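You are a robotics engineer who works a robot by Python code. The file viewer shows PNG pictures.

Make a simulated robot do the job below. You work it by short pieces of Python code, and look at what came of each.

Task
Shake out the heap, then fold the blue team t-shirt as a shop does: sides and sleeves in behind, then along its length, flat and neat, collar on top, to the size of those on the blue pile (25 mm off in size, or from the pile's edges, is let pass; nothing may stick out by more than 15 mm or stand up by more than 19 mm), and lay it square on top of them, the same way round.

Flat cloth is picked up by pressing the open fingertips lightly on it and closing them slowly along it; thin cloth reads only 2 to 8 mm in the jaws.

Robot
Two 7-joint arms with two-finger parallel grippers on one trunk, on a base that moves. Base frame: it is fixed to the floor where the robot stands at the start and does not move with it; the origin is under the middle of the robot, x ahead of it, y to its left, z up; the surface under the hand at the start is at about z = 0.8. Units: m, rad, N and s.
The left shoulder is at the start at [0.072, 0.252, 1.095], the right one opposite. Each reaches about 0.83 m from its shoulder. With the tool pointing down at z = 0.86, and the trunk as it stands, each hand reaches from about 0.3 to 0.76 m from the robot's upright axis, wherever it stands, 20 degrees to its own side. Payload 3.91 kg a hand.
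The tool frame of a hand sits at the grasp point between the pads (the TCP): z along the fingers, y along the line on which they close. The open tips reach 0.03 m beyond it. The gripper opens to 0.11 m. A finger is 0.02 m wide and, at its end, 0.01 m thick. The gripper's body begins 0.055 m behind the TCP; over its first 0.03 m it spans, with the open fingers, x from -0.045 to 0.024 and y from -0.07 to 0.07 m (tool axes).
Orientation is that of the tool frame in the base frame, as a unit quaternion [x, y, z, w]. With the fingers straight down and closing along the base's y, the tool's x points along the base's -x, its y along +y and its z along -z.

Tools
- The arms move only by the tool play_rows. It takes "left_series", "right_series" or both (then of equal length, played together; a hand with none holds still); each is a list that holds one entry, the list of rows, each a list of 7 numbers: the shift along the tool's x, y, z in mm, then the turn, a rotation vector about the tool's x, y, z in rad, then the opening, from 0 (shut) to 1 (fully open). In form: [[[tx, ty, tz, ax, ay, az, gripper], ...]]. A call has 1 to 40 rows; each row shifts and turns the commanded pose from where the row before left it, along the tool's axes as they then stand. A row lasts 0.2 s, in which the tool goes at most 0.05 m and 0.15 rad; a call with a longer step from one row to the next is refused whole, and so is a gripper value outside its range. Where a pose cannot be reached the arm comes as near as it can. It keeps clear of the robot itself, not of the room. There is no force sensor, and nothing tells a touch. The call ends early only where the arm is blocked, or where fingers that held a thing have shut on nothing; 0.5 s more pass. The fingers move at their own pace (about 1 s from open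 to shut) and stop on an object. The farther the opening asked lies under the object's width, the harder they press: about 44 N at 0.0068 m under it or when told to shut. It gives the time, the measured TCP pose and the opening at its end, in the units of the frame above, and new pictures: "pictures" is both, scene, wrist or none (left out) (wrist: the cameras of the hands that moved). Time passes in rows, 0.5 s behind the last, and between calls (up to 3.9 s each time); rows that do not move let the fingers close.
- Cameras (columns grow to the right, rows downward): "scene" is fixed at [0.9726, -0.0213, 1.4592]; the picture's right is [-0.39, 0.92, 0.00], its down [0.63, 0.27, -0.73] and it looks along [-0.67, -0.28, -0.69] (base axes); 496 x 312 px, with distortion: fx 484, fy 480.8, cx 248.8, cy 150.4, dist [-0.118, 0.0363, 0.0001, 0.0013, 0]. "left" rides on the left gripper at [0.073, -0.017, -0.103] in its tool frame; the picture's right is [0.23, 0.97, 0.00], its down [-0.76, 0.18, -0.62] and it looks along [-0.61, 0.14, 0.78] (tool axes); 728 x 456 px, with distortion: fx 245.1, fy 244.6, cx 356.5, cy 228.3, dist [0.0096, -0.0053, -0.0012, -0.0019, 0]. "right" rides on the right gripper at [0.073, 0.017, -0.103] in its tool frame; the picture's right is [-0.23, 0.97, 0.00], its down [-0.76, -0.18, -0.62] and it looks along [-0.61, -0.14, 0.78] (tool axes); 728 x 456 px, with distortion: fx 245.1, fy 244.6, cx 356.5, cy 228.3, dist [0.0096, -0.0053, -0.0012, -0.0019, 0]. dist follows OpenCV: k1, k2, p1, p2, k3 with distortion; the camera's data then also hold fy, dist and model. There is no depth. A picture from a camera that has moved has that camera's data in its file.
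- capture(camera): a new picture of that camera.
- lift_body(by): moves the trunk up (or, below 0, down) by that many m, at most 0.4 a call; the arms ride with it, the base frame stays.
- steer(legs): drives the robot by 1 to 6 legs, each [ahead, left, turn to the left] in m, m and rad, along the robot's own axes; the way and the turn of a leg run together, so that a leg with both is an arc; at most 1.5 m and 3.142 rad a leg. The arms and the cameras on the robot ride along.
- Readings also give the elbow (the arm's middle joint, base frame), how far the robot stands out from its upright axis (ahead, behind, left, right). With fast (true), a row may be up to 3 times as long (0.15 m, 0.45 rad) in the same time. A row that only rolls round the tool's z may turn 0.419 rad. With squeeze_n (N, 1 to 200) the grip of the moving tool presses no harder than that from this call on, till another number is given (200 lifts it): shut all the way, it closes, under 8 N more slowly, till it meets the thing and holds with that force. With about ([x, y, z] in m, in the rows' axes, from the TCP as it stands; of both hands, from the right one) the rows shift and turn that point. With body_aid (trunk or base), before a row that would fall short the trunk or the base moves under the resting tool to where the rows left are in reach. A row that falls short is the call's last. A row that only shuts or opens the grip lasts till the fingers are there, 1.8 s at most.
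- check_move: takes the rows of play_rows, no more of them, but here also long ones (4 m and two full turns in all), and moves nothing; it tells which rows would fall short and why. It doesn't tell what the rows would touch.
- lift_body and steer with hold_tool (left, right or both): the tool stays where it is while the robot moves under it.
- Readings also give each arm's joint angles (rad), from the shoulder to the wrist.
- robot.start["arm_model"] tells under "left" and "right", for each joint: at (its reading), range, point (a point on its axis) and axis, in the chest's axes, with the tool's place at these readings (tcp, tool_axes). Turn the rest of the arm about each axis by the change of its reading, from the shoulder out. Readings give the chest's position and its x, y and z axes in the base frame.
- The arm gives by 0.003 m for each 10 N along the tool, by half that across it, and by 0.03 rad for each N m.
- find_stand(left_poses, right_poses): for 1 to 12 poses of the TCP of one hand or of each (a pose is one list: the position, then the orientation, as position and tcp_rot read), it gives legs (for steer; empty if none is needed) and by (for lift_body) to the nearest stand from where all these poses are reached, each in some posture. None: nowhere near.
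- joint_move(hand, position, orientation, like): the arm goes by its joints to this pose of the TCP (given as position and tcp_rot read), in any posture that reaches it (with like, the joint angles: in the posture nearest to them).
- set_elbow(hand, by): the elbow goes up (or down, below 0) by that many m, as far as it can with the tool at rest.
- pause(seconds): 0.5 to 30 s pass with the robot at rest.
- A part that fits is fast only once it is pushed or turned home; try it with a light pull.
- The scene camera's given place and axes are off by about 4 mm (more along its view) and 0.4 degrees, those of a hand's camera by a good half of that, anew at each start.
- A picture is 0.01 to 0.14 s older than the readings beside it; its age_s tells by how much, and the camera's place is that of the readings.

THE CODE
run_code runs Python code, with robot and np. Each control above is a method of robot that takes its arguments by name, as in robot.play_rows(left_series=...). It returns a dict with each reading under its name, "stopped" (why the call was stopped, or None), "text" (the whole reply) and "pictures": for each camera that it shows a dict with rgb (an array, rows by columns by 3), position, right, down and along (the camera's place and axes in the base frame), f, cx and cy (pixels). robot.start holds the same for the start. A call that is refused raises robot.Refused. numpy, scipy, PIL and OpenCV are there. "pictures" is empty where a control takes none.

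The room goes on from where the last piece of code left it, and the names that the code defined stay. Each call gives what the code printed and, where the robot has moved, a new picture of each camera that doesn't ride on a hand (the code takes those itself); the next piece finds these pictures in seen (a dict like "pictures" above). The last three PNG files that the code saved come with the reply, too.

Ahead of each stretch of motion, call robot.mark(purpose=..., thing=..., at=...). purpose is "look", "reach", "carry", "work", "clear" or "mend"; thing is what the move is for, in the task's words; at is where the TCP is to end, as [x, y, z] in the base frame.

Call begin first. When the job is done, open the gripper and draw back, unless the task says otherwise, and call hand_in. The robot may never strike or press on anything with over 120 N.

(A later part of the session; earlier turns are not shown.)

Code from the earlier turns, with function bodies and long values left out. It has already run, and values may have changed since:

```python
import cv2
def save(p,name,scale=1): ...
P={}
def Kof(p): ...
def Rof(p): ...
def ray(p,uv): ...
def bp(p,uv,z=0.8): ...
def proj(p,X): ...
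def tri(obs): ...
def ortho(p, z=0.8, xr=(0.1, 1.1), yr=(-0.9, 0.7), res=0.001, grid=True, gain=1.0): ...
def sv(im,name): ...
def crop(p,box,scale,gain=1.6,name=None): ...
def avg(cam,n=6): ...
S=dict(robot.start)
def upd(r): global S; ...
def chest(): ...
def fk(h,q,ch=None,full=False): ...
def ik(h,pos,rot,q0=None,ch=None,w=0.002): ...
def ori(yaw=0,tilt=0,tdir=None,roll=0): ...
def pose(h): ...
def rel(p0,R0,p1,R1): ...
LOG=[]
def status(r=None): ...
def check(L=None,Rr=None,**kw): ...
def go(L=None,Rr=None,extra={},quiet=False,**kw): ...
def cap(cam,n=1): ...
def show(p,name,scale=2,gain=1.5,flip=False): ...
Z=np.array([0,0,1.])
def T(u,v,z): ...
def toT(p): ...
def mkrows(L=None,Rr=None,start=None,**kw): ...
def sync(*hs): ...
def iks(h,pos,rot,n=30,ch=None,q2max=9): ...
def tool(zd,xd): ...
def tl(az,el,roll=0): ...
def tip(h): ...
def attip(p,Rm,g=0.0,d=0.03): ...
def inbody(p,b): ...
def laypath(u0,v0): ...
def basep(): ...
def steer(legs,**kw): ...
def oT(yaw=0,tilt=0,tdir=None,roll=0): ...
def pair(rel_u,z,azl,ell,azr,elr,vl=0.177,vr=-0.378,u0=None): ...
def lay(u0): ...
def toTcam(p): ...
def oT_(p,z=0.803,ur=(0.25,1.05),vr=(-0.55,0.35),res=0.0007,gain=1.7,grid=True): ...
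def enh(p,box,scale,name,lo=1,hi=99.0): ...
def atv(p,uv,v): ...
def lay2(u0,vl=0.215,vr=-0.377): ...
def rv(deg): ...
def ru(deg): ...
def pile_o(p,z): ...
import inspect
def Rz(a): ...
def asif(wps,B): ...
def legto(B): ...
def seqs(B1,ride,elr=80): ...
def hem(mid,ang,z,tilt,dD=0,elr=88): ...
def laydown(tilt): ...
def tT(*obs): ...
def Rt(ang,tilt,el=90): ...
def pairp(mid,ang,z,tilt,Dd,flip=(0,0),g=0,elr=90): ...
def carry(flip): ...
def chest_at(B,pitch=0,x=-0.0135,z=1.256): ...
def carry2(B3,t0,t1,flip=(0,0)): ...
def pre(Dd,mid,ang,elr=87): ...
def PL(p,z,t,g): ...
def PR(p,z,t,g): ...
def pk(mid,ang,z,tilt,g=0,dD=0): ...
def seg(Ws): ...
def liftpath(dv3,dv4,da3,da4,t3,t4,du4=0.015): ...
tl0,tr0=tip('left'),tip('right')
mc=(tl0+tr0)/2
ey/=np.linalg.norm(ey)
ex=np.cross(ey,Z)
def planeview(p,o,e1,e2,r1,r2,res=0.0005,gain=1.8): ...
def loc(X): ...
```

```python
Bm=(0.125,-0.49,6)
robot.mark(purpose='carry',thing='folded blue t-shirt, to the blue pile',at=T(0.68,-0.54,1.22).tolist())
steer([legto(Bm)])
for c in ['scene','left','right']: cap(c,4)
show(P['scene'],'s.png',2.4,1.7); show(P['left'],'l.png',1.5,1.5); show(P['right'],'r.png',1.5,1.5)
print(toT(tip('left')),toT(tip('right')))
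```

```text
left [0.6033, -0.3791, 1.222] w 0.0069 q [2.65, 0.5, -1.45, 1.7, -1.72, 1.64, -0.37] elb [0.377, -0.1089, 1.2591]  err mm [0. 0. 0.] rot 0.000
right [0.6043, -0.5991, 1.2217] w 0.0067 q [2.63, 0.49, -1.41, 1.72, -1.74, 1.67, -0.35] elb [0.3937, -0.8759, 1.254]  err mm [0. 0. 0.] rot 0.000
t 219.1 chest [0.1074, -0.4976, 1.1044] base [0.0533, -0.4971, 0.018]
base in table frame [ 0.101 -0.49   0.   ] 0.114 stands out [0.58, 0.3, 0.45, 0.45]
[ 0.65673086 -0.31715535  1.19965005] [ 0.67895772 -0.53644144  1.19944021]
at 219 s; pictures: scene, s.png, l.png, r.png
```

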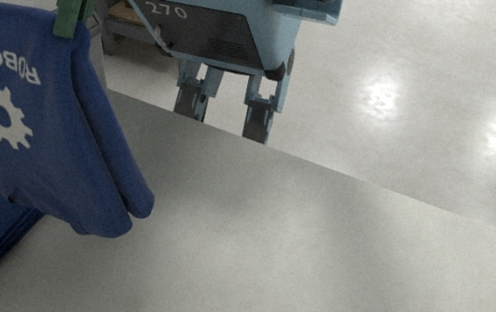

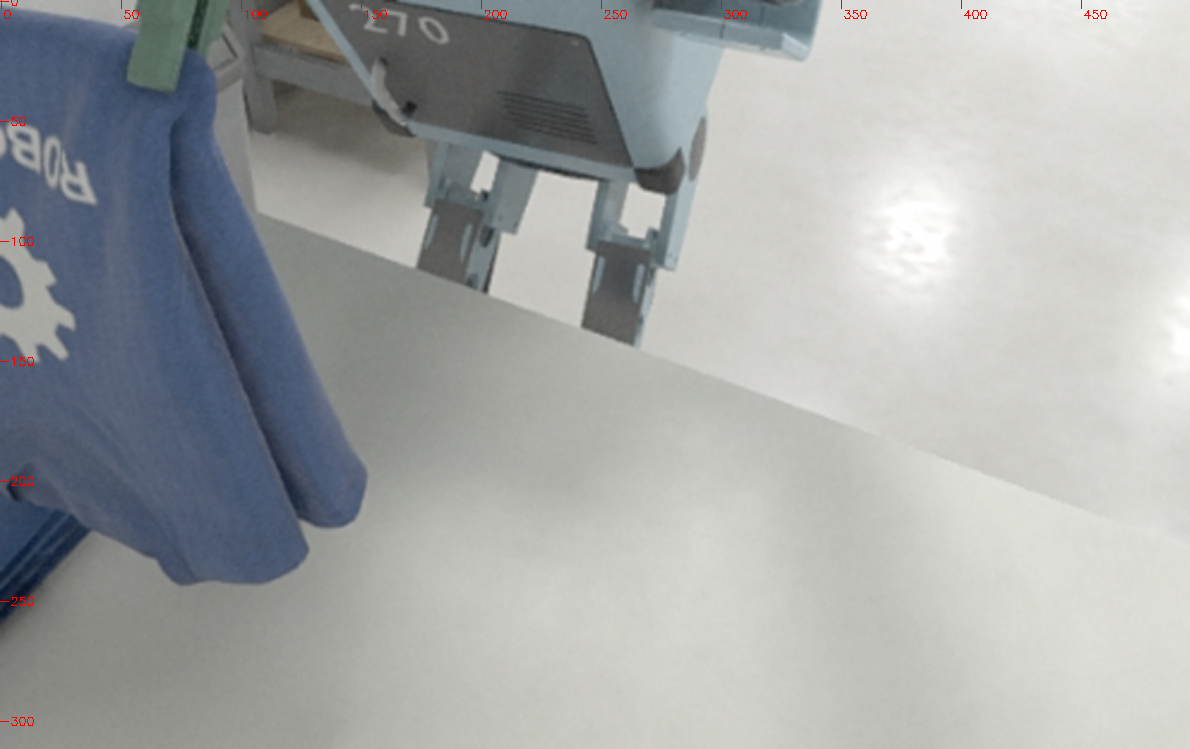

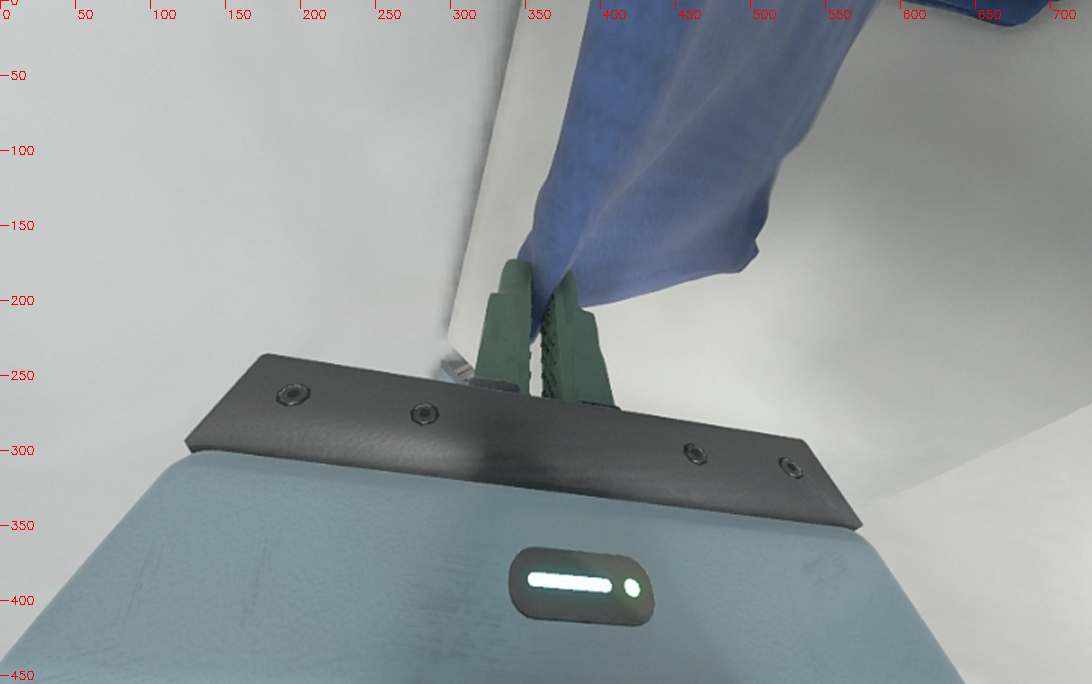

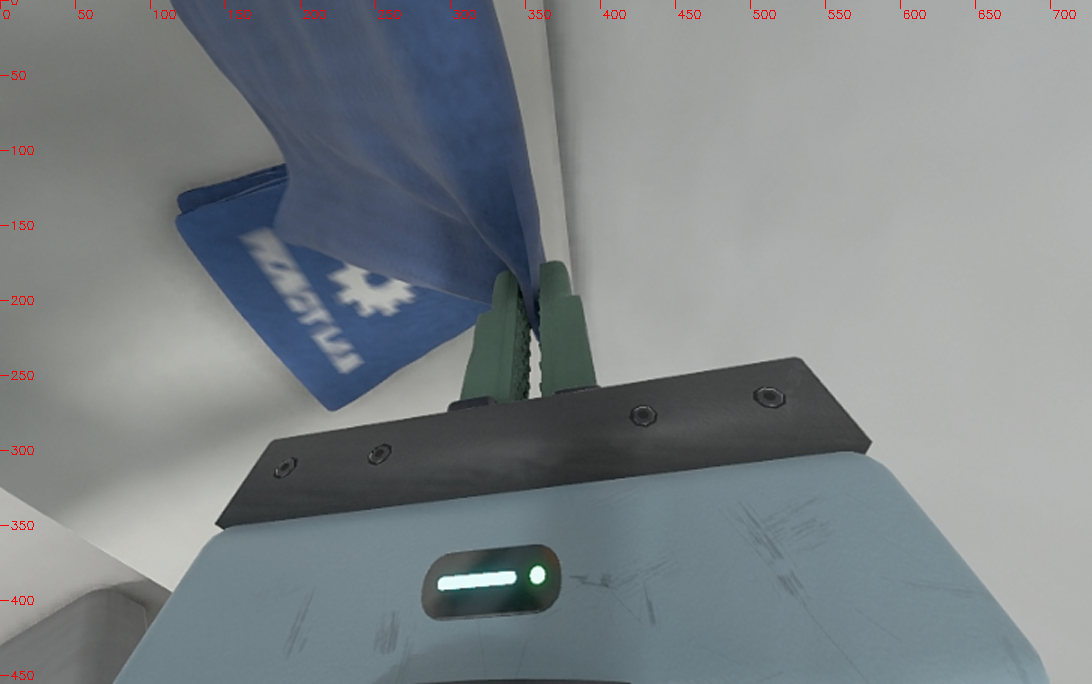

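```python
sc=[(t,p) for c,t,p in LOG if c=='scene'][-2:]; print([t for t,p in sc])
def toloc(p,mc,ex,ey):
    M=np.array([ex,ey,Z]); q=dict(p); q['position']=M@(np.array(p['position'])-mc)
    for k in('right','down','along'): q[k]=M@np.array(p[k])
    return q
s1=toloc(sc[0][1],mc,ex,ey)
tl1,tr1=tip('left'),tip('right'); mc2=(tl1+tr1)/2; ey2=(tl1-tr1); ey2[2]=0; ey2/=np.linalg.norm(ey2); ex2=np.cross(ey2,Z)
s2=toloc(sc[1][1],mc2,ex2,ey2); l2=toloc(P['left'],mc2,ex2,ey2); r2=toloc(P['right'],mc2,ex2,ey2)
for nm,o in [('finger tip L corner',[(s1,(400,77.5)),(s2,(72.5,37.5))]),('R letter foot',[(s1,(343,138)),(s2,(39,85))]),('left neck tip',[(s1,(301.5,296)),(s2,(75,243))]),
  ('hem L low',[(s1,(372,255)),(s2,(140,219))]),('hem L',[(s2,(152,200)),(l2,(499,180))]),('shoulder L',[(s1,(351,285)),(s2,(120,238))]),('shoulder L b',[(s1,(356,275)),(s2,(128,228))]),('neck mid',[(s1,(236,285)),(s2,(5,206))])]:
    X,e=tri(o); print(nm,X.round(3),np.round(e,4))
crop(P['scene'],(0,120,200,270),5.5,2.0,'a.png')
```

```text
[216.6, 219.1]
finger tip L corner [0.011 0.124 0.003] [0.0013 0.0013]
R letter foot [ 0.033  0.075 -0.057] [0.0007 0.0007]
left neck tip [ 0.052  0.056 -0.34 ] [0.0045 0.0045]
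hem L low [ 0.006  0.151 -0.296] [0.0011 0.0011]
hem L [-0.038  0.151 -0.296] [0.004 0.004]
shoulder L [ 0.031  0.124 -0.33 ] [0.0033 0.0033]
shoulder L b [ 0.018  0.131 -0.32 ] [0.0054 0.0054]
neck mid [ 0.077 -0.032 -0.269] [0.0025 0.0025]
at 219 s; pictures: a.png
```

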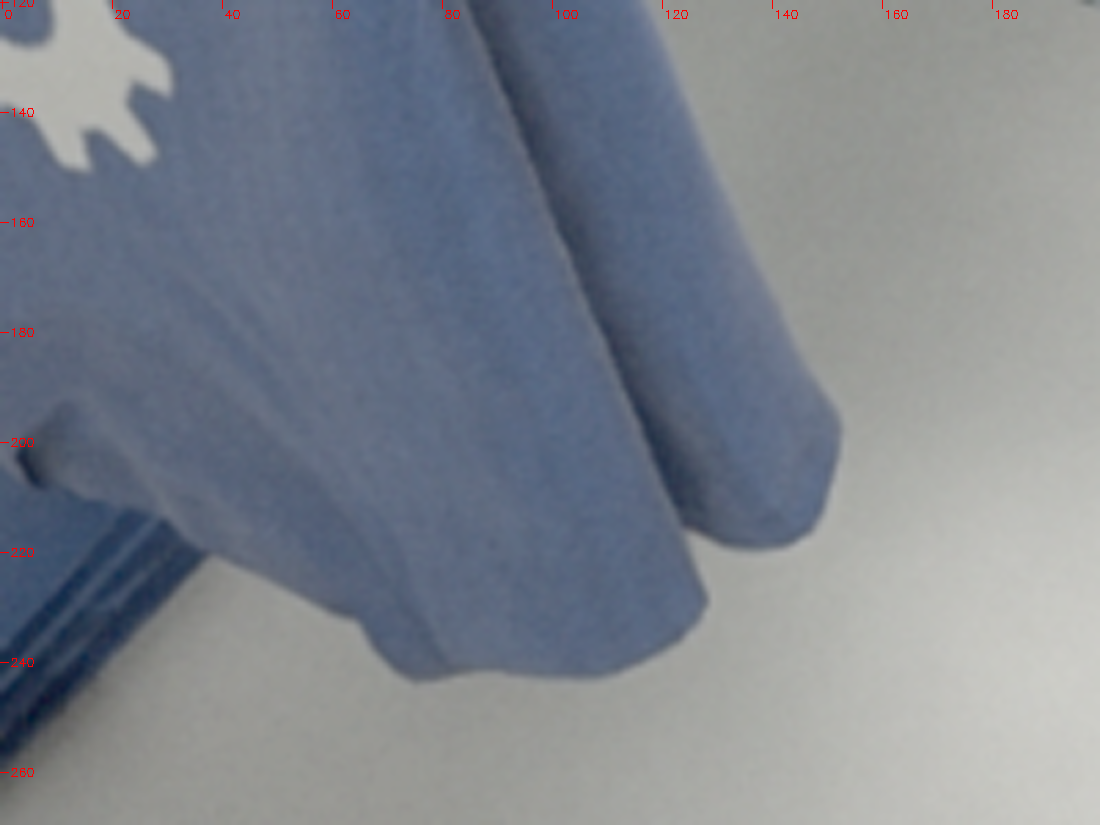

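```python
ANG=-88.0
def vat(u): return -0.641+(u-0.592)*np.tan(np.radians(ANG+90))
def pku(u,z,t,g=0,dv=0): return pk((u,vat(u)+dv),ANG,z,t,g)
PATH=[(0.965,1.17,62),(0.955,1.128,61),(0.925,1.103,59),(0.86,1.092,55),(0.77,1.03,50),(0.68,0.95,45),(0.623,0.89,42),(0.592,0.848,42)]
W=[pku(*p) for p in PATH]+[pku(0.545,0.862,36,0.2),pku(0.535,0.93,30,0.2)]
L,Rr=seg(W)
for B3 in [(0.145,-0.665,2),(0.13,-0.66,2),(0.12,-0.66,2)]:
    print(B3); check(asif(L,B3),asif(Rr,B3),step=0.05)
    for h,ws in (('left',asif(L,B3)),('right',asif(Rr,B3))):
        q=np.array(S[h+'_joint angles'])
        for i,w in enumerate(ws):
            q,e=ik(h,w[0],w[1],q)
            if i in (0,7,8,9): print('  ',h,q.round(2),round(e,4))
```

```text
(0.145, -0.665, 2)
22 rows: left hand would fall short: row 20, 21 (row 20: joint 4 at its end (1 is at the shoulder); short by 0.016 m and 0.035 rad; the last pose is in reach with the trunk moved by 0.05 m; with body_aid the robot looks for a place from which the rows are in reach)
   left [ 2.44  0.22 -1.64  0.94 -2.1   1.   -0.66] 0.0
   left [ 2.12  0.58 -1.93  2.44 -2.51  1.61  0.4 ] 0.0
   left [ 2.15  0.53 -1.85  2.48 -2.27  1.66  0.44] 0.0151
   left [ 2.31  0.58 -1.65  2.48 -1.88  1.64  0.34] 0.0117
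   right [ 2.43  0.16 -1.61  0.88 -2.12  1.02 -0.66] 0.0
   right [ 2.1   0.5  -1.9   2.4  -2.49  1.65  0.42] 0.0
   right [ 2.11  0.48 -1.8   2.48 -2.3   1.72  0.47] 0.0046
   right [ 2.23  0.52 -1.58  2.48 -1.93  1.72  0.38] 0.0023
(0.13, -0.66, 2)
23 rows: every row is in reach
   left [ 2.43  0.15 -1.64  0.8  -2.06  0.96 -0.73] 0.0001
   left [ 2.13  0.56 -1.92  2.39 -2.5   1.57  0.38] 0.0
   left [ 2.16  0.55 -1.85  2.48 -2.31  1.63  0.42] 0.003
   left [ 2.3   0.6  -1.65  2.48 -1.94  1.63  0.33] 0.0003
   right [ 2.42  0.12 -1.61  0.76 -2.09  0.97 -0.74] 0.0001
   right [ 2.11  0.53 -1.9   2.37 -2.49  1.6   0.38] 0.0
   right [ 2.13  0.52 -1.83  2.47 -2.31  1.66  0.43] 0.0
   right [ 2.26  0.56 -1.61  2.46 -1.94  1.67  0.34] 0.0
(0.12, -0.66, 2)
23 rows: every row is in reach
   left [ 2.42  0.11 -1.63  0.69 -2.03  0.93 -0.79] 0.0001
   left [ 2.14  0.57 -1.92  2.36 -2.49  1.54  0.36] 0.0
   left [ 2.17  0.56 -1.86  2.47 -2.32  1.61  0.4 ] 0.0
   left [ 2.3   0.6  -1.66  2.45 -1.94  1.61  0.3 ] 0.0
   right [ 2.41  0.07 -1.61  0.65 -2.05  0.94 -0.8 ] 0.0001
   right [ 2.11  0.53 -1.9   2.34 -2.49  1.57  0.36] 0.0
   right [ 2.14  0.53 -1.83  2.45 -2.31  1.64  0.4 ] 0.0
   right [ 2.27  0.57 -1.63  2.43 -1.95  1.64  0.31] 0.0
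at 221 s; pictures: scene
```

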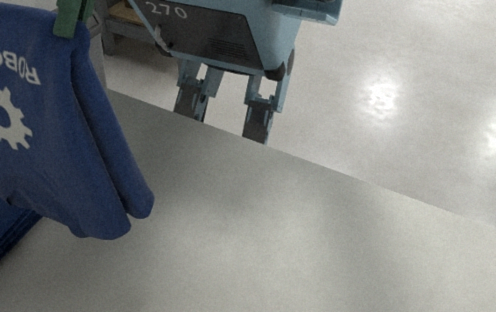

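```python
B3=(0.128,-0.658,2)
robot.mark(purpose='carry',thing='folded blue t-shirt, to the blue pile',at=T(0.68,-0.75,1.22).tolist())
steer([legto(B3)])
for c in ['left','right']: cap(c,4)
print(toT(tip('left')),toT(tip('right')))
sv(oT_(P['left'],0.835,(0.45,1.05),(-0.95,-0.35),0.0007),'ol.png')
sv(oT_(P['right'],0.835,(0.45,1.05),(-0.95,-0.35),0.0007),'or.png')
r=check(L,Rr,step=0.05)
```

```text
left [0.6149, -0.5913, 1.2219] w 0.0069 q [2.65, 0.5, -1.45, 1.7, -1.72, 1.64, -0.37] elb [0.4101, -0.304, 1.259]  err mm [0. 0. 0.] rot 0.000
right [0.5992, -0.8105, 1.2214] w 0.0067 q [2.63, 0.49, -1.41, 1.72, -1.74, 1.67, -0.35] elb [0.3679, -1.07, 1.2539]  err mm [0. 0. 0.] rot 0.000
t 223.6 chest [0.1115, -0.6719, 1.1043] base [0.056, -0.6684, -0.06]
base in table frame [ 0.12 -0.66  0.  ] 0.036 stands out [0.58, 0.3, 0.45, 0.45]
[ 0.68871172 -0.5287735   1.19952506] [ 0.69424612 -0.74892233  1.19914793]
23 rows: every row is in reach
at 224 s; pictures: scene, ol.png, or.png
```

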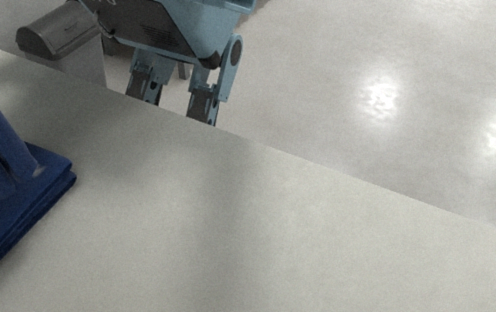

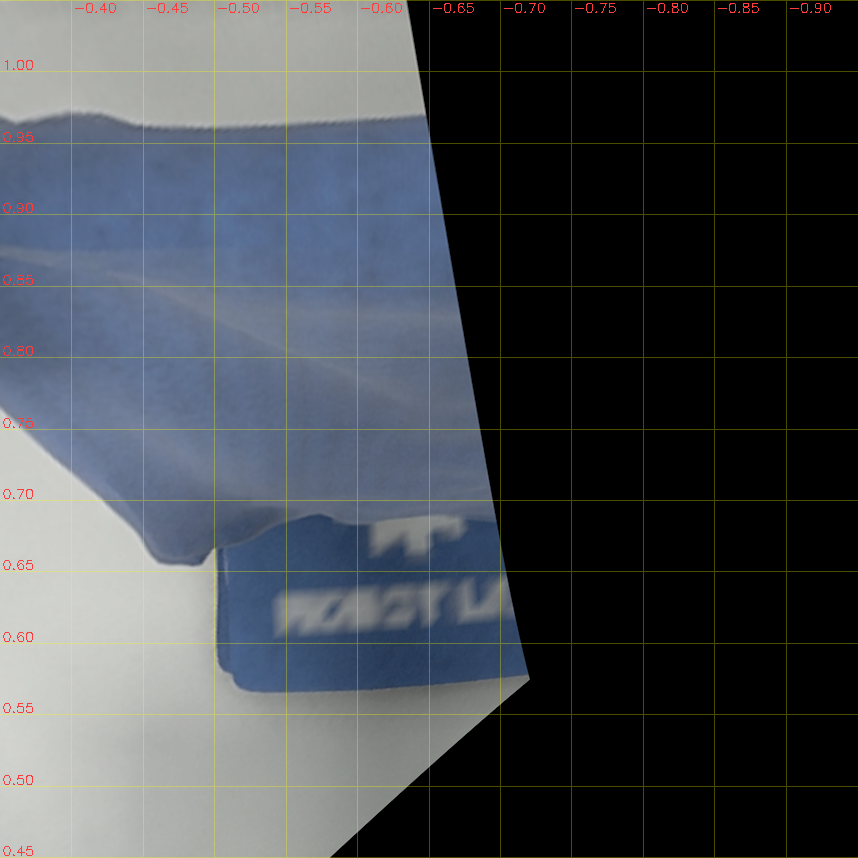

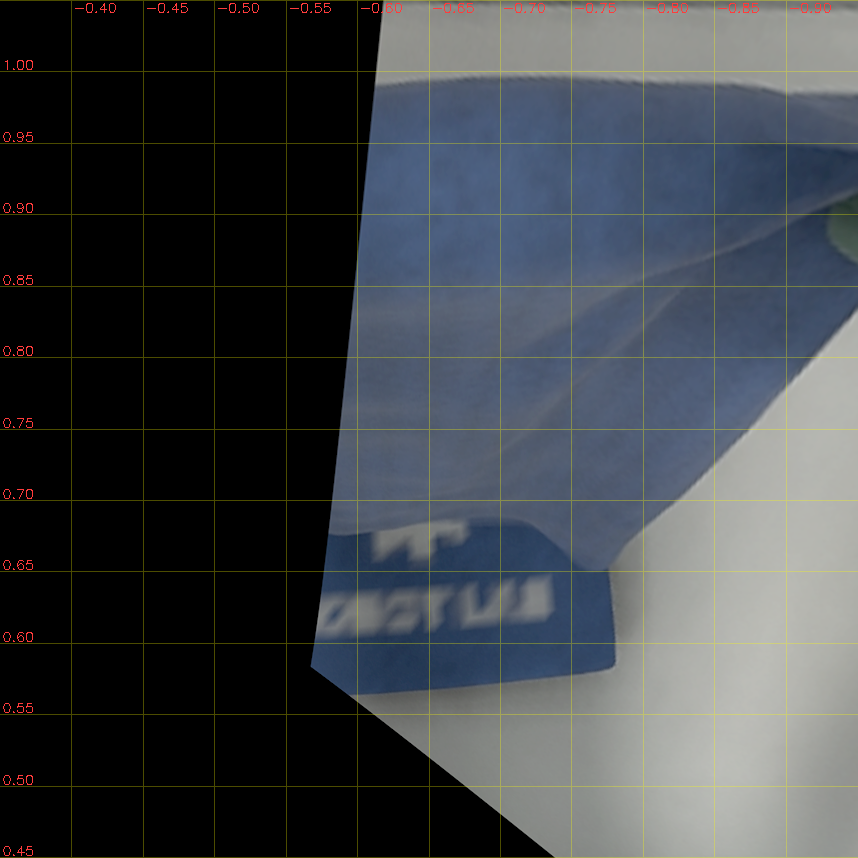

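```python
W=[pku(0.83,1.195,52),pku(0.95,1.18,61)]+[pku(*p) for p in [(0.962,1.15,62),(0.955,1.126,61),(0.925,1.103,59),(0.86,1.092,55)]]
L,Rr=seg(W); ns=[5,5,2,2,3,4]
r=check(L,Rr,ns=ns)
if 'short' not in r['text']:
    robot.mark(purpose='carry',thing='folded blue t-shirt, onto the blue pile',at=Rr[-1][0].tolist())
    go(L,Rr,ns=ns)
    for c in ['scene','left','right']: cap(c,4)
    show(P['left'],'l.png',1.5,1.6); show(P['right'],'r.png',1.5,1.6)
    print(toT(tip('left')),toT(tip('right')))
```

```text
21 rows: every row is in reach
21 rows
left [0.7779, -0.6, 1.1097] w 0.0068 q [2.38, 0.41, -1.63, 1.44, -2.19, 1.2, -0.4] elb [0.455, -0.3349, 1.182]  err mm [0.3 0.6 0.5] rot 0.006
right [0.764, -0.8184, 1.1093] w 0.0066 q [2.36, 0.4, -1.59, 1.43, -2.21, 1.23, -0.4] elb [0.414, -1.0438, 1.1761]  err mm [-0.3  0.1  0.1] rot 0.007
t 229.8 chest [0.1116, -0.6713, 1.105] base [0.056, -0.6686, -0.06]
[ 0.85646185 -0.5215932   1.09260928] [ 0.86355018 -0.74078799  1.09217191]
at 230 s; pictures: scene, l.png, r.png
```

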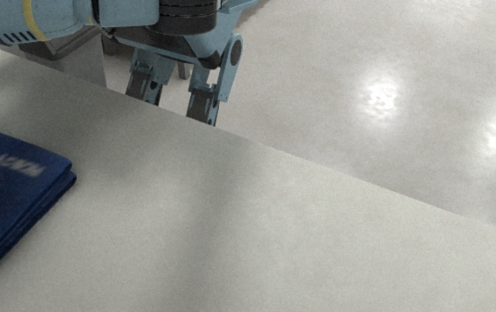

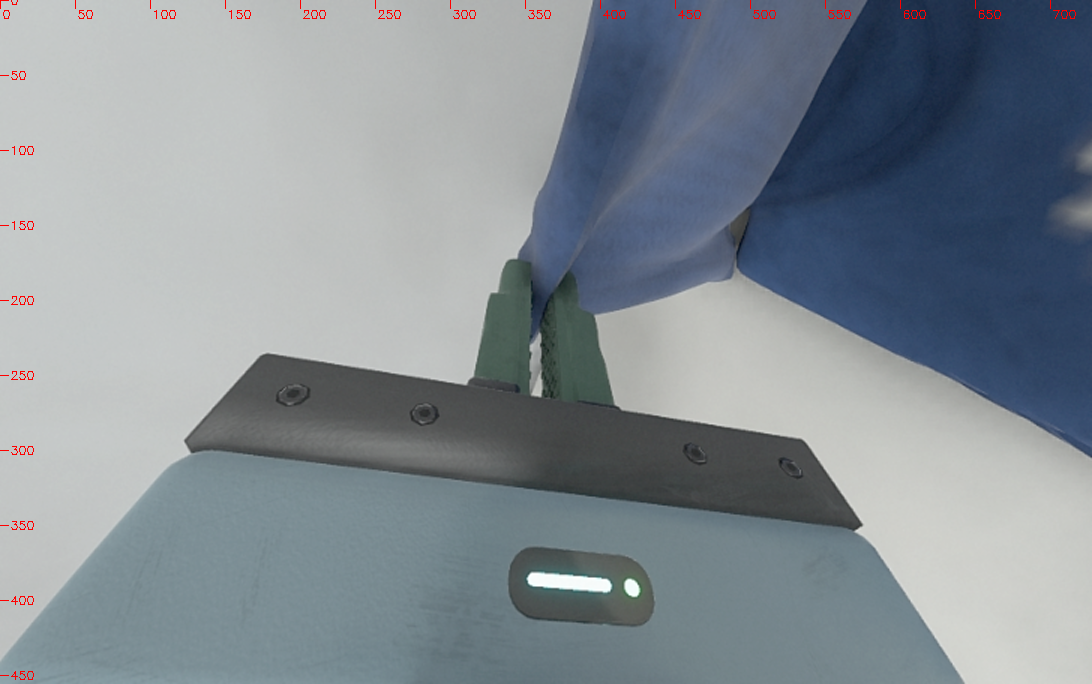

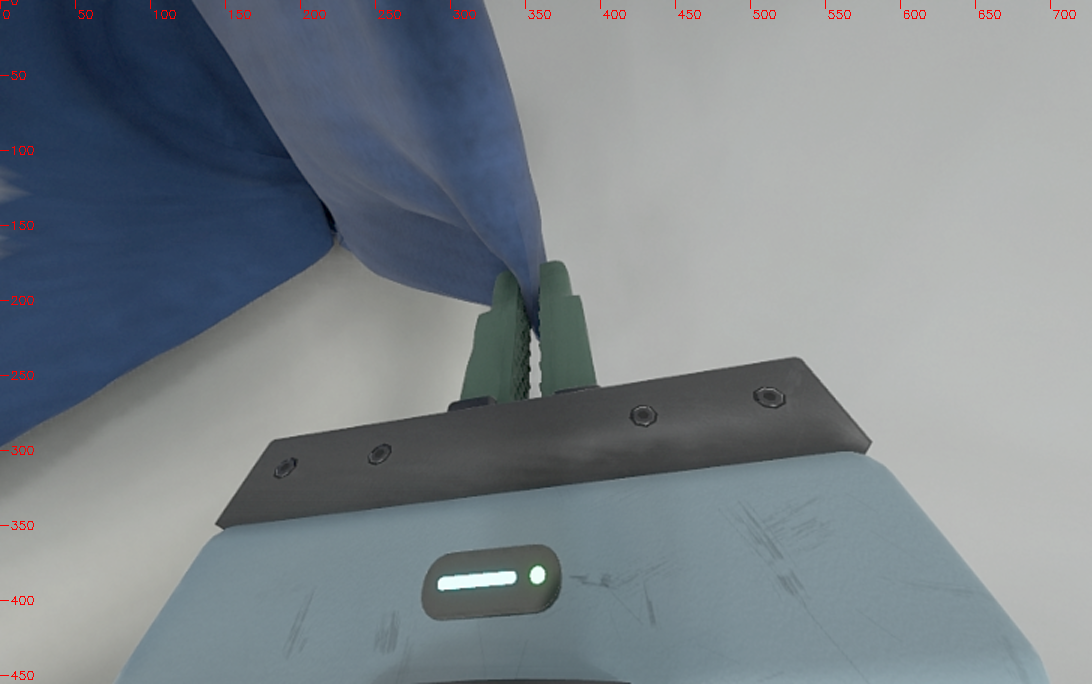

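```python
sv(oT_(P['left'],0.825,(0.72,1.0),(-0.68,-0.40),0.0003,gain=2.0),'ol.png')
sv(oT_(P['right'],0.825,(0.72,1.0),(-0.86,-0.56),0.0003,gain=2.0),'or.png')
```

```text
at 230 s; pictures: ol.png, or.png
```

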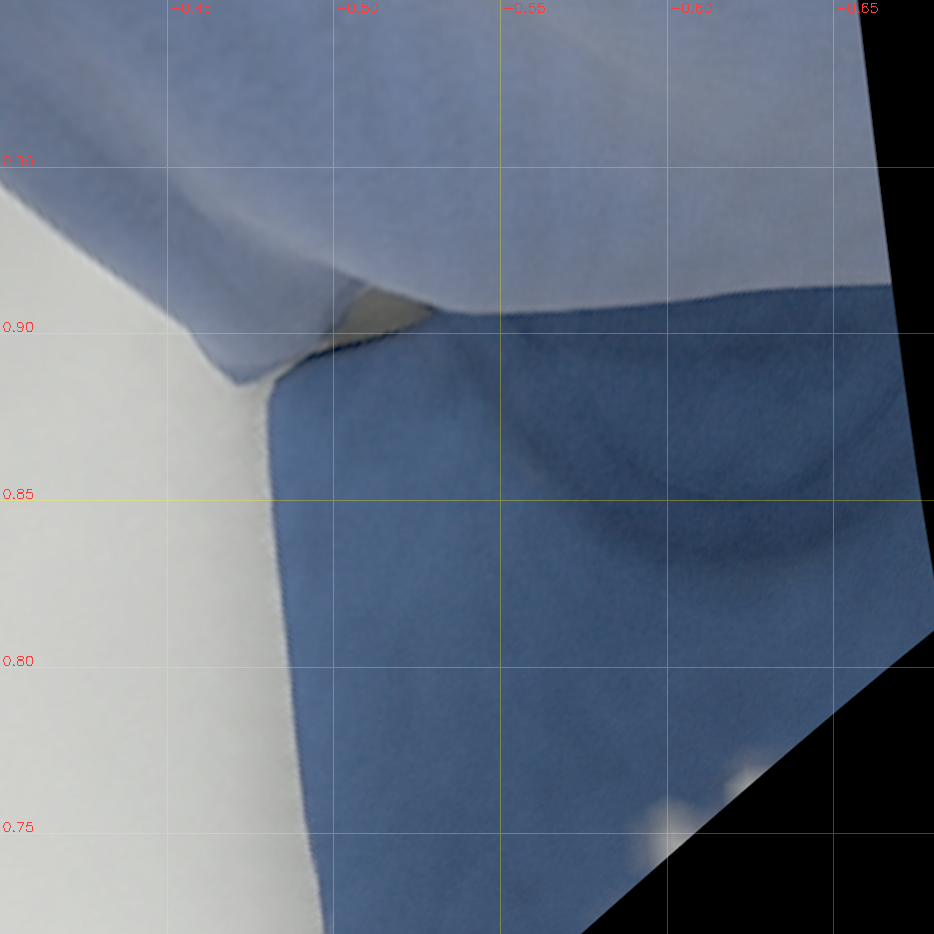

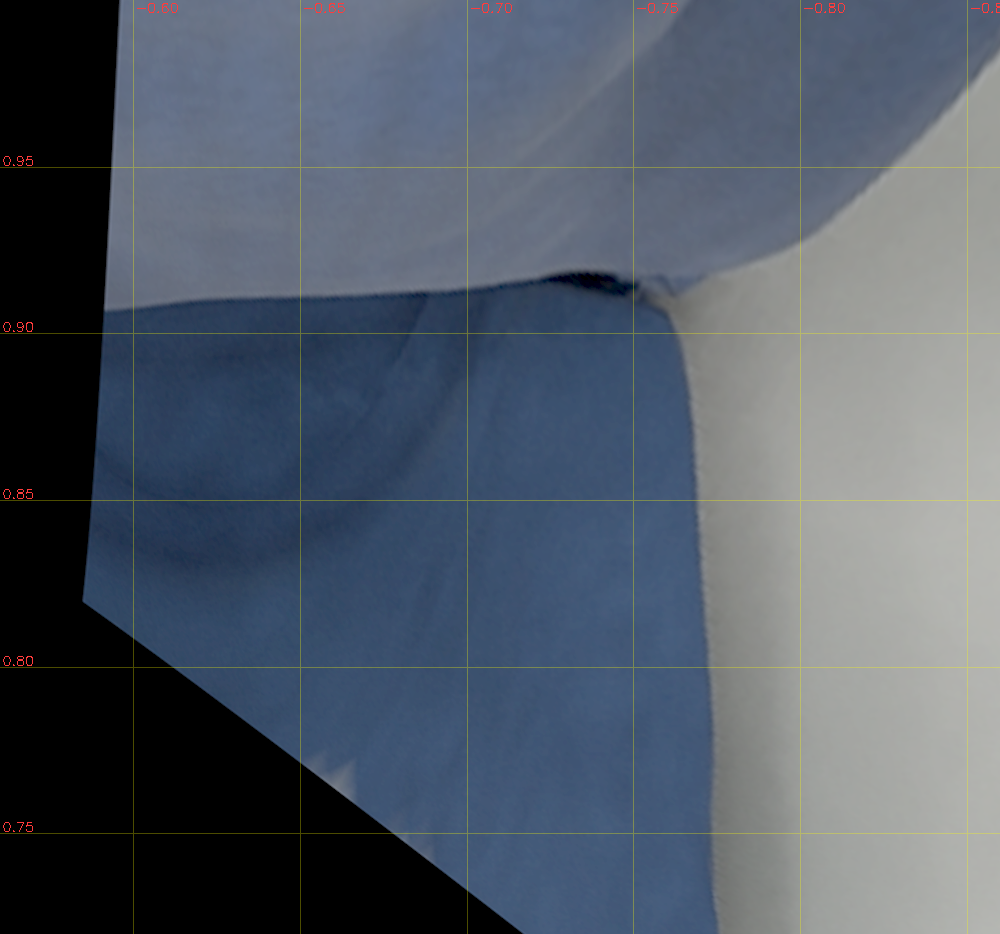

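```python
W=[pku(*p) for p in [(0.77,1.035,50),(0.68,0.955,45),(0.628,0.895,43),(0.603,0.862,42)]]
L,Rr=seg(W); ns=[5,6,4,3]
r=check(L,Rr,ns=ns)
if 'short' not in r['text']:
    robot.mark(purpose='carry',thing='folded blue t-shirt, onto the blue pile',at=Rr[-1][0].tolist())
    go(L,Rr,ns=ns)
    for c in ['scene','left','right']: cap(c,4)
    show(P['left'],'l.png',1.5,1.6); show(P['right'],'r.png',1.5,1.6); crop(P['scene'],(0,80,160,300),4.5,2.0,'a.png')
    print(toT(tip('left')),toT(tip('right')))
```

```text
18 rows: every row is in reach
18 rows
left [0.5261, -0.585, 0.8836] w 0.0068 q [2.1, 0.58, -1.84, 2.33, -2.47, 1.57, 0.28] elb [0.4471, -0.2809, 1.0889]  err mm [ 0.6  0.1 -0.7] rot 0.004
right [0.5125, -0.8029, 0.8851] w 0.0066 q [2.07, 0.57, -1.8, 2.33, -2.47, 1.6, 0.28] elb [0.4, -1.096, 1.0821]  err mm [0.4 0.3 0.8] rot 0.002
t 234.5 chest [0.1113, -0.6712, 1.1054] base [0.056, -0.6686, -0.06]
[ 0.59983998 -0.53091042  0.86133992] [ 0.60719297 -0.74978839  0.86282447]
at 235 s; pictures: scene, l.png, r.png, a.png
```

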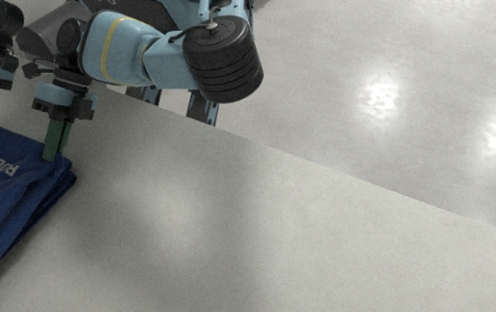

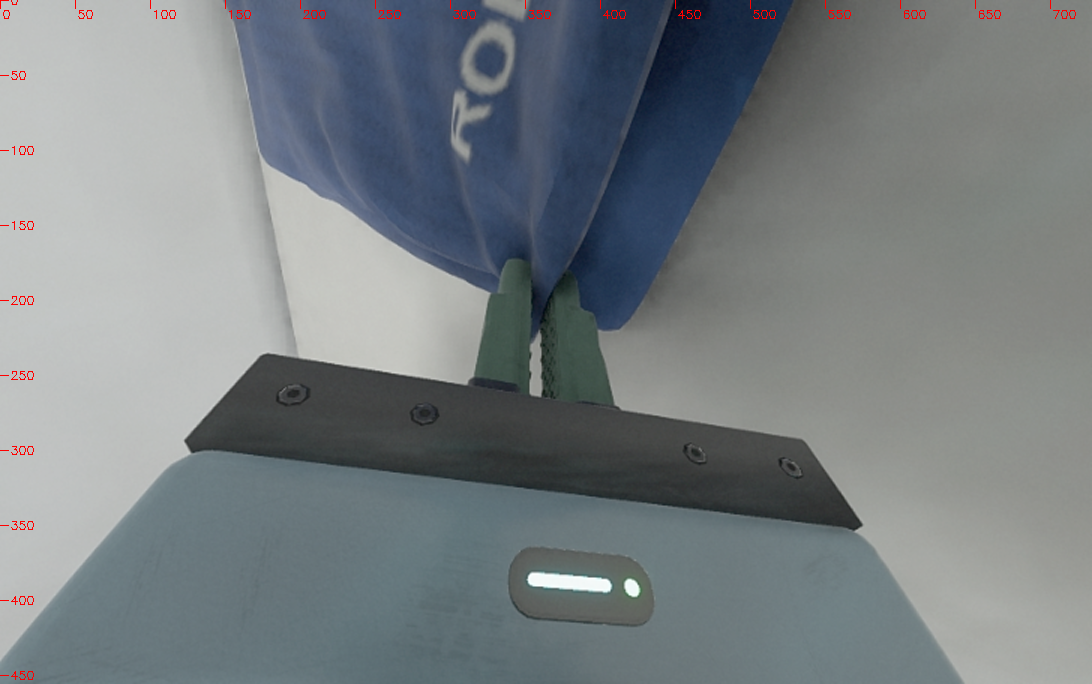

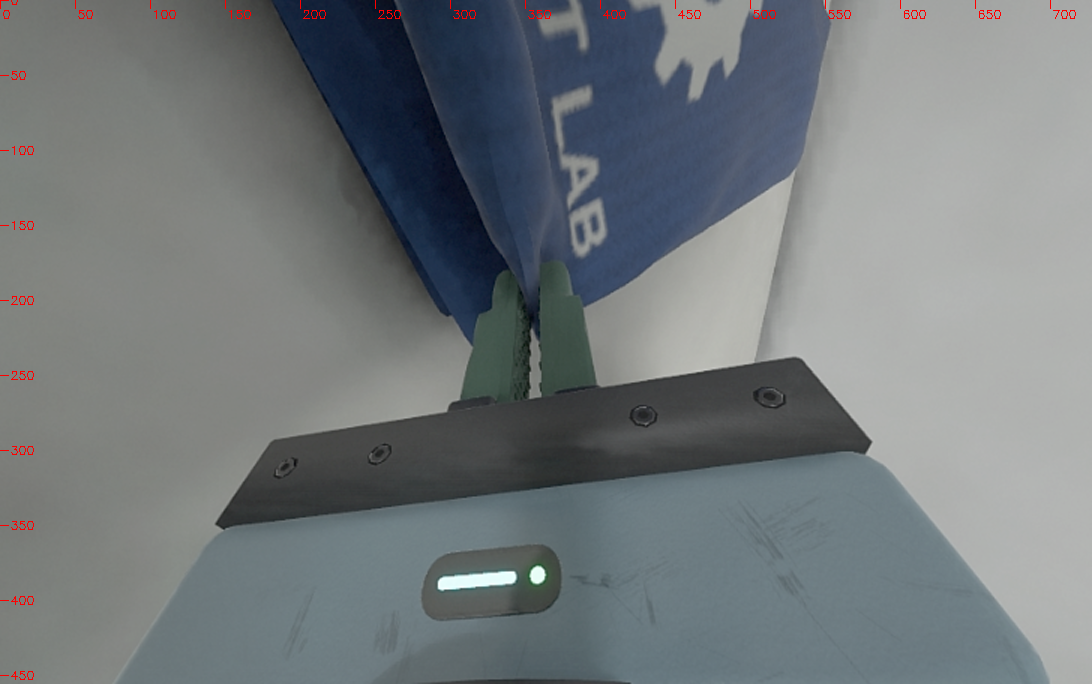

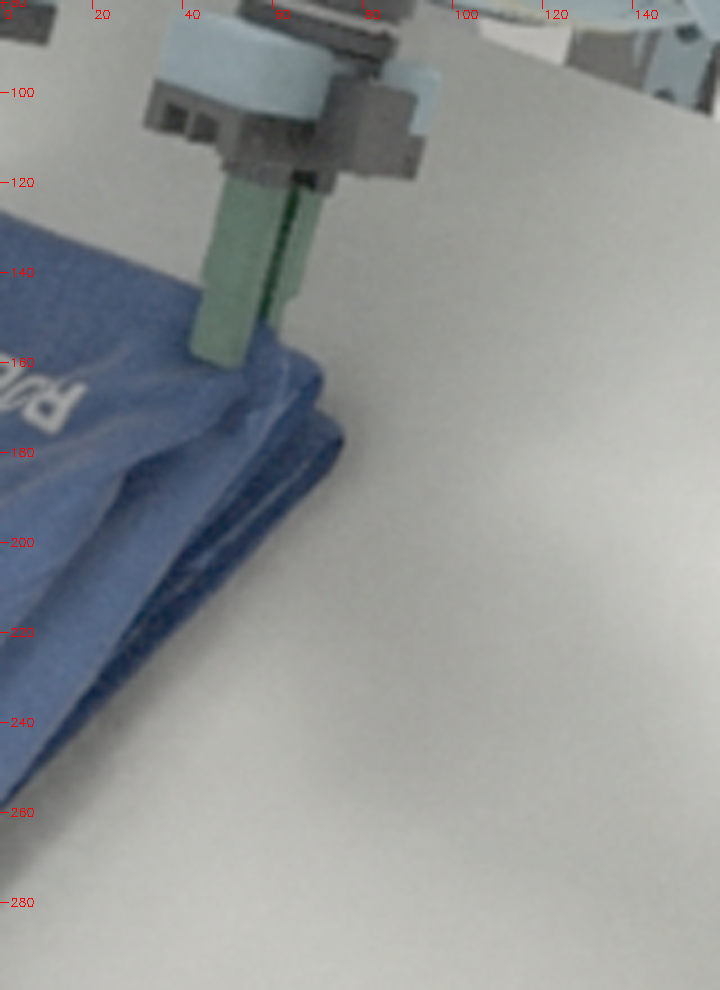

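```python
pile=np.array([[0.566,-0.511],[0.878,-0.481],[0.906,-0.542],[0.917,-0.683],[0.898,-0.760],[0.582,-0.780]])
def ov(p,z,ur=(0.5,1.02),vr=(-0.86,-0.40),res=0.0005,gain=1.9,poly=None):
    im=oT_(p,z,ur,vr,res,gain).copy()
    pts=np.array([[(vr[1]-v)/res,(ur[1]-u)/res] for u,v in (pile if poly is None else poly)]).round().astype(np.int32)
    cv2.polylines(im,[pts],True,(255,60,60),1); return im
sv(ov(P['left'],0.85),'ol.png'); sv(ov(P['right'],0.85),'or.png'); sv(ov(P['scene'],0.84,(0.5,0.85),(-0.7,-0.42),0.0004),'o.png')
```

```text
at 235 s; pictures: ol.png, or.png, o.png
```

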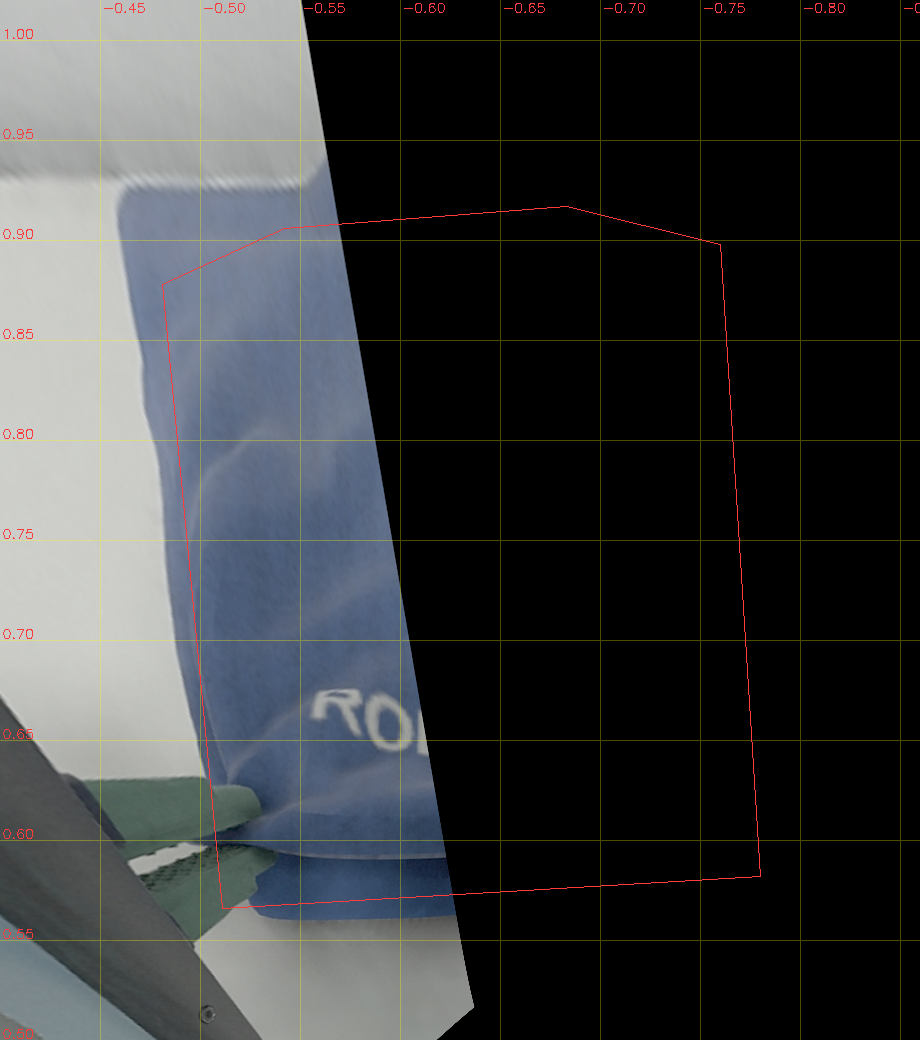

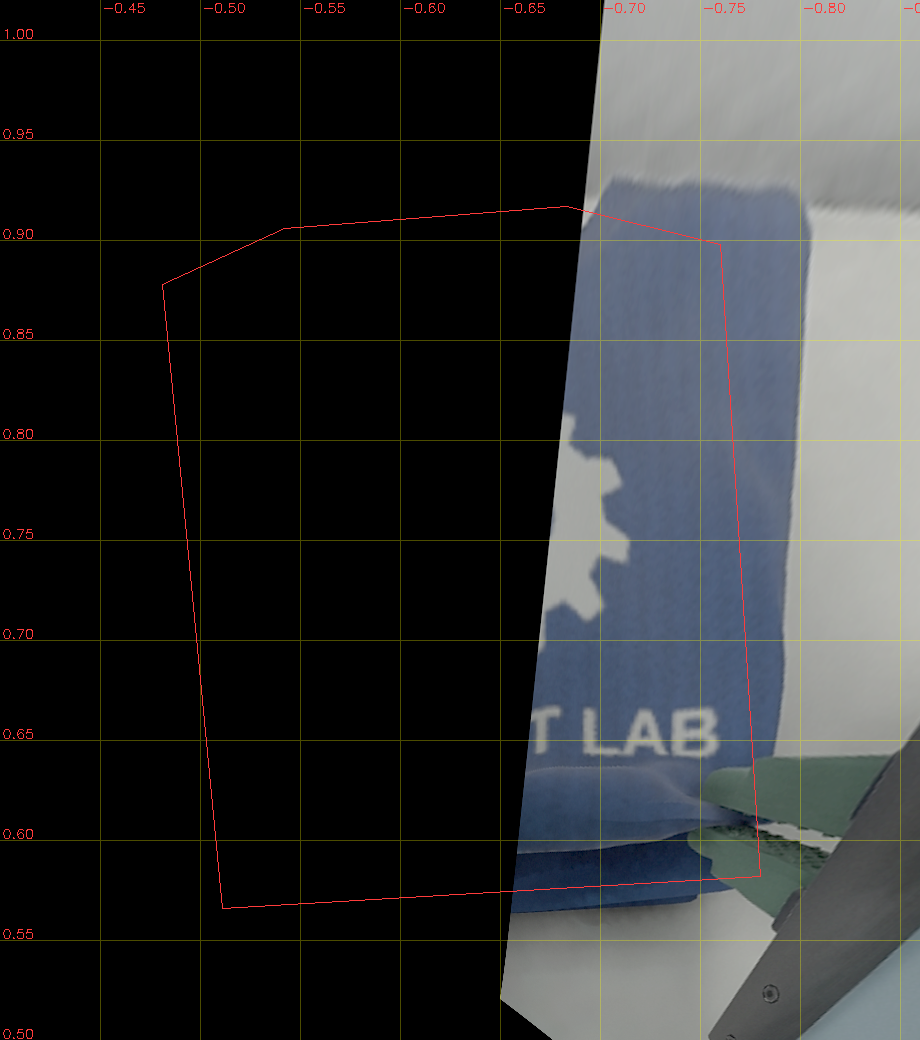

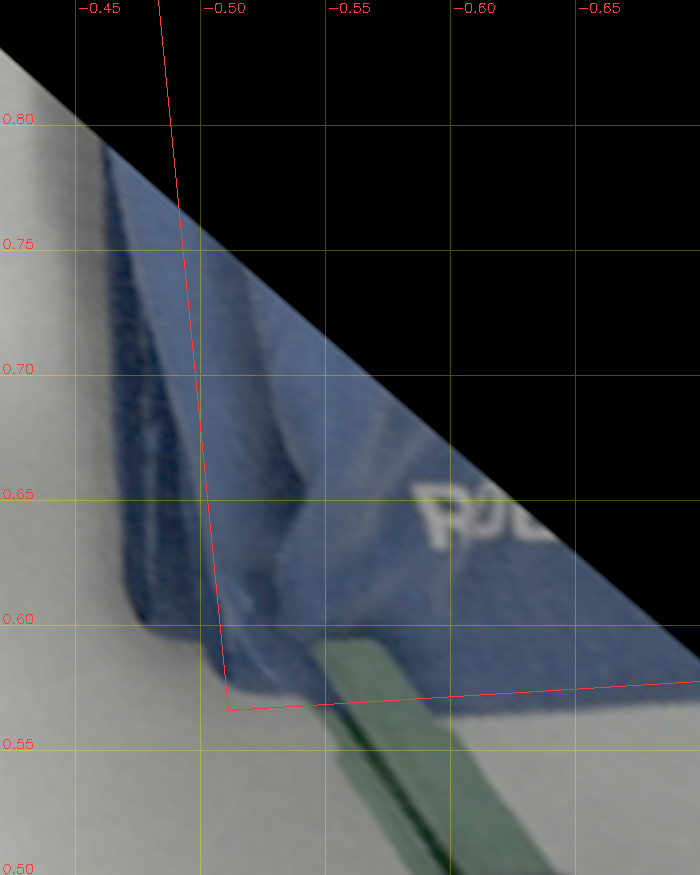

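```python
pl_=[(t,p) for c,t,p in LOG if c=='left' and abs(t-199.0)<0.2][-1][1]
pl2_=[(t,p) for c,t,p in LOG if c=='left' and abs(t-191.8)<0.2][-1][1]
crop(pl_,(480,170,680,320),5,1.6,'a.png'); crop(pl2_,(520,170,720,320),5,1.6,'b.png')
for nm,o in [('bin corner',[(pl_,(652,252)),(pl2_,(696,257))]),('bin corner2',[(pl_,(550,285)),(pl2_,(591,289))]),('bin foot',[(pl_,(515,228)),(pl2_,(550,233))]),('bin c3',[(pl_,(598,301)),(pl2_,(640,305))])]:
    X,e=tri(o); print(nm,toT(X).round(3),np.round(e,3))
print(toT(bp(pl_,(515,228),0.0)[0]),toT(bp(pl2_,(550,233),0.0)[0]))
```

```text
bin corner [-0.144 -1.65   0.449] [0. 0.]
bin corner2 [-0.41  -1.412  0.403] [0.008 0.008]
bin foot [-0.469 -1.567 -0.091] [0.003 0.003]
bin c3 [-0.381 -1.538  0.511] [0.004 0.004]
[-0.39053594 -1.46699888  0.        ] [-0.40121661 -1.47109495  0.        ]
at 235 s; pictures: a.png, b.png
```

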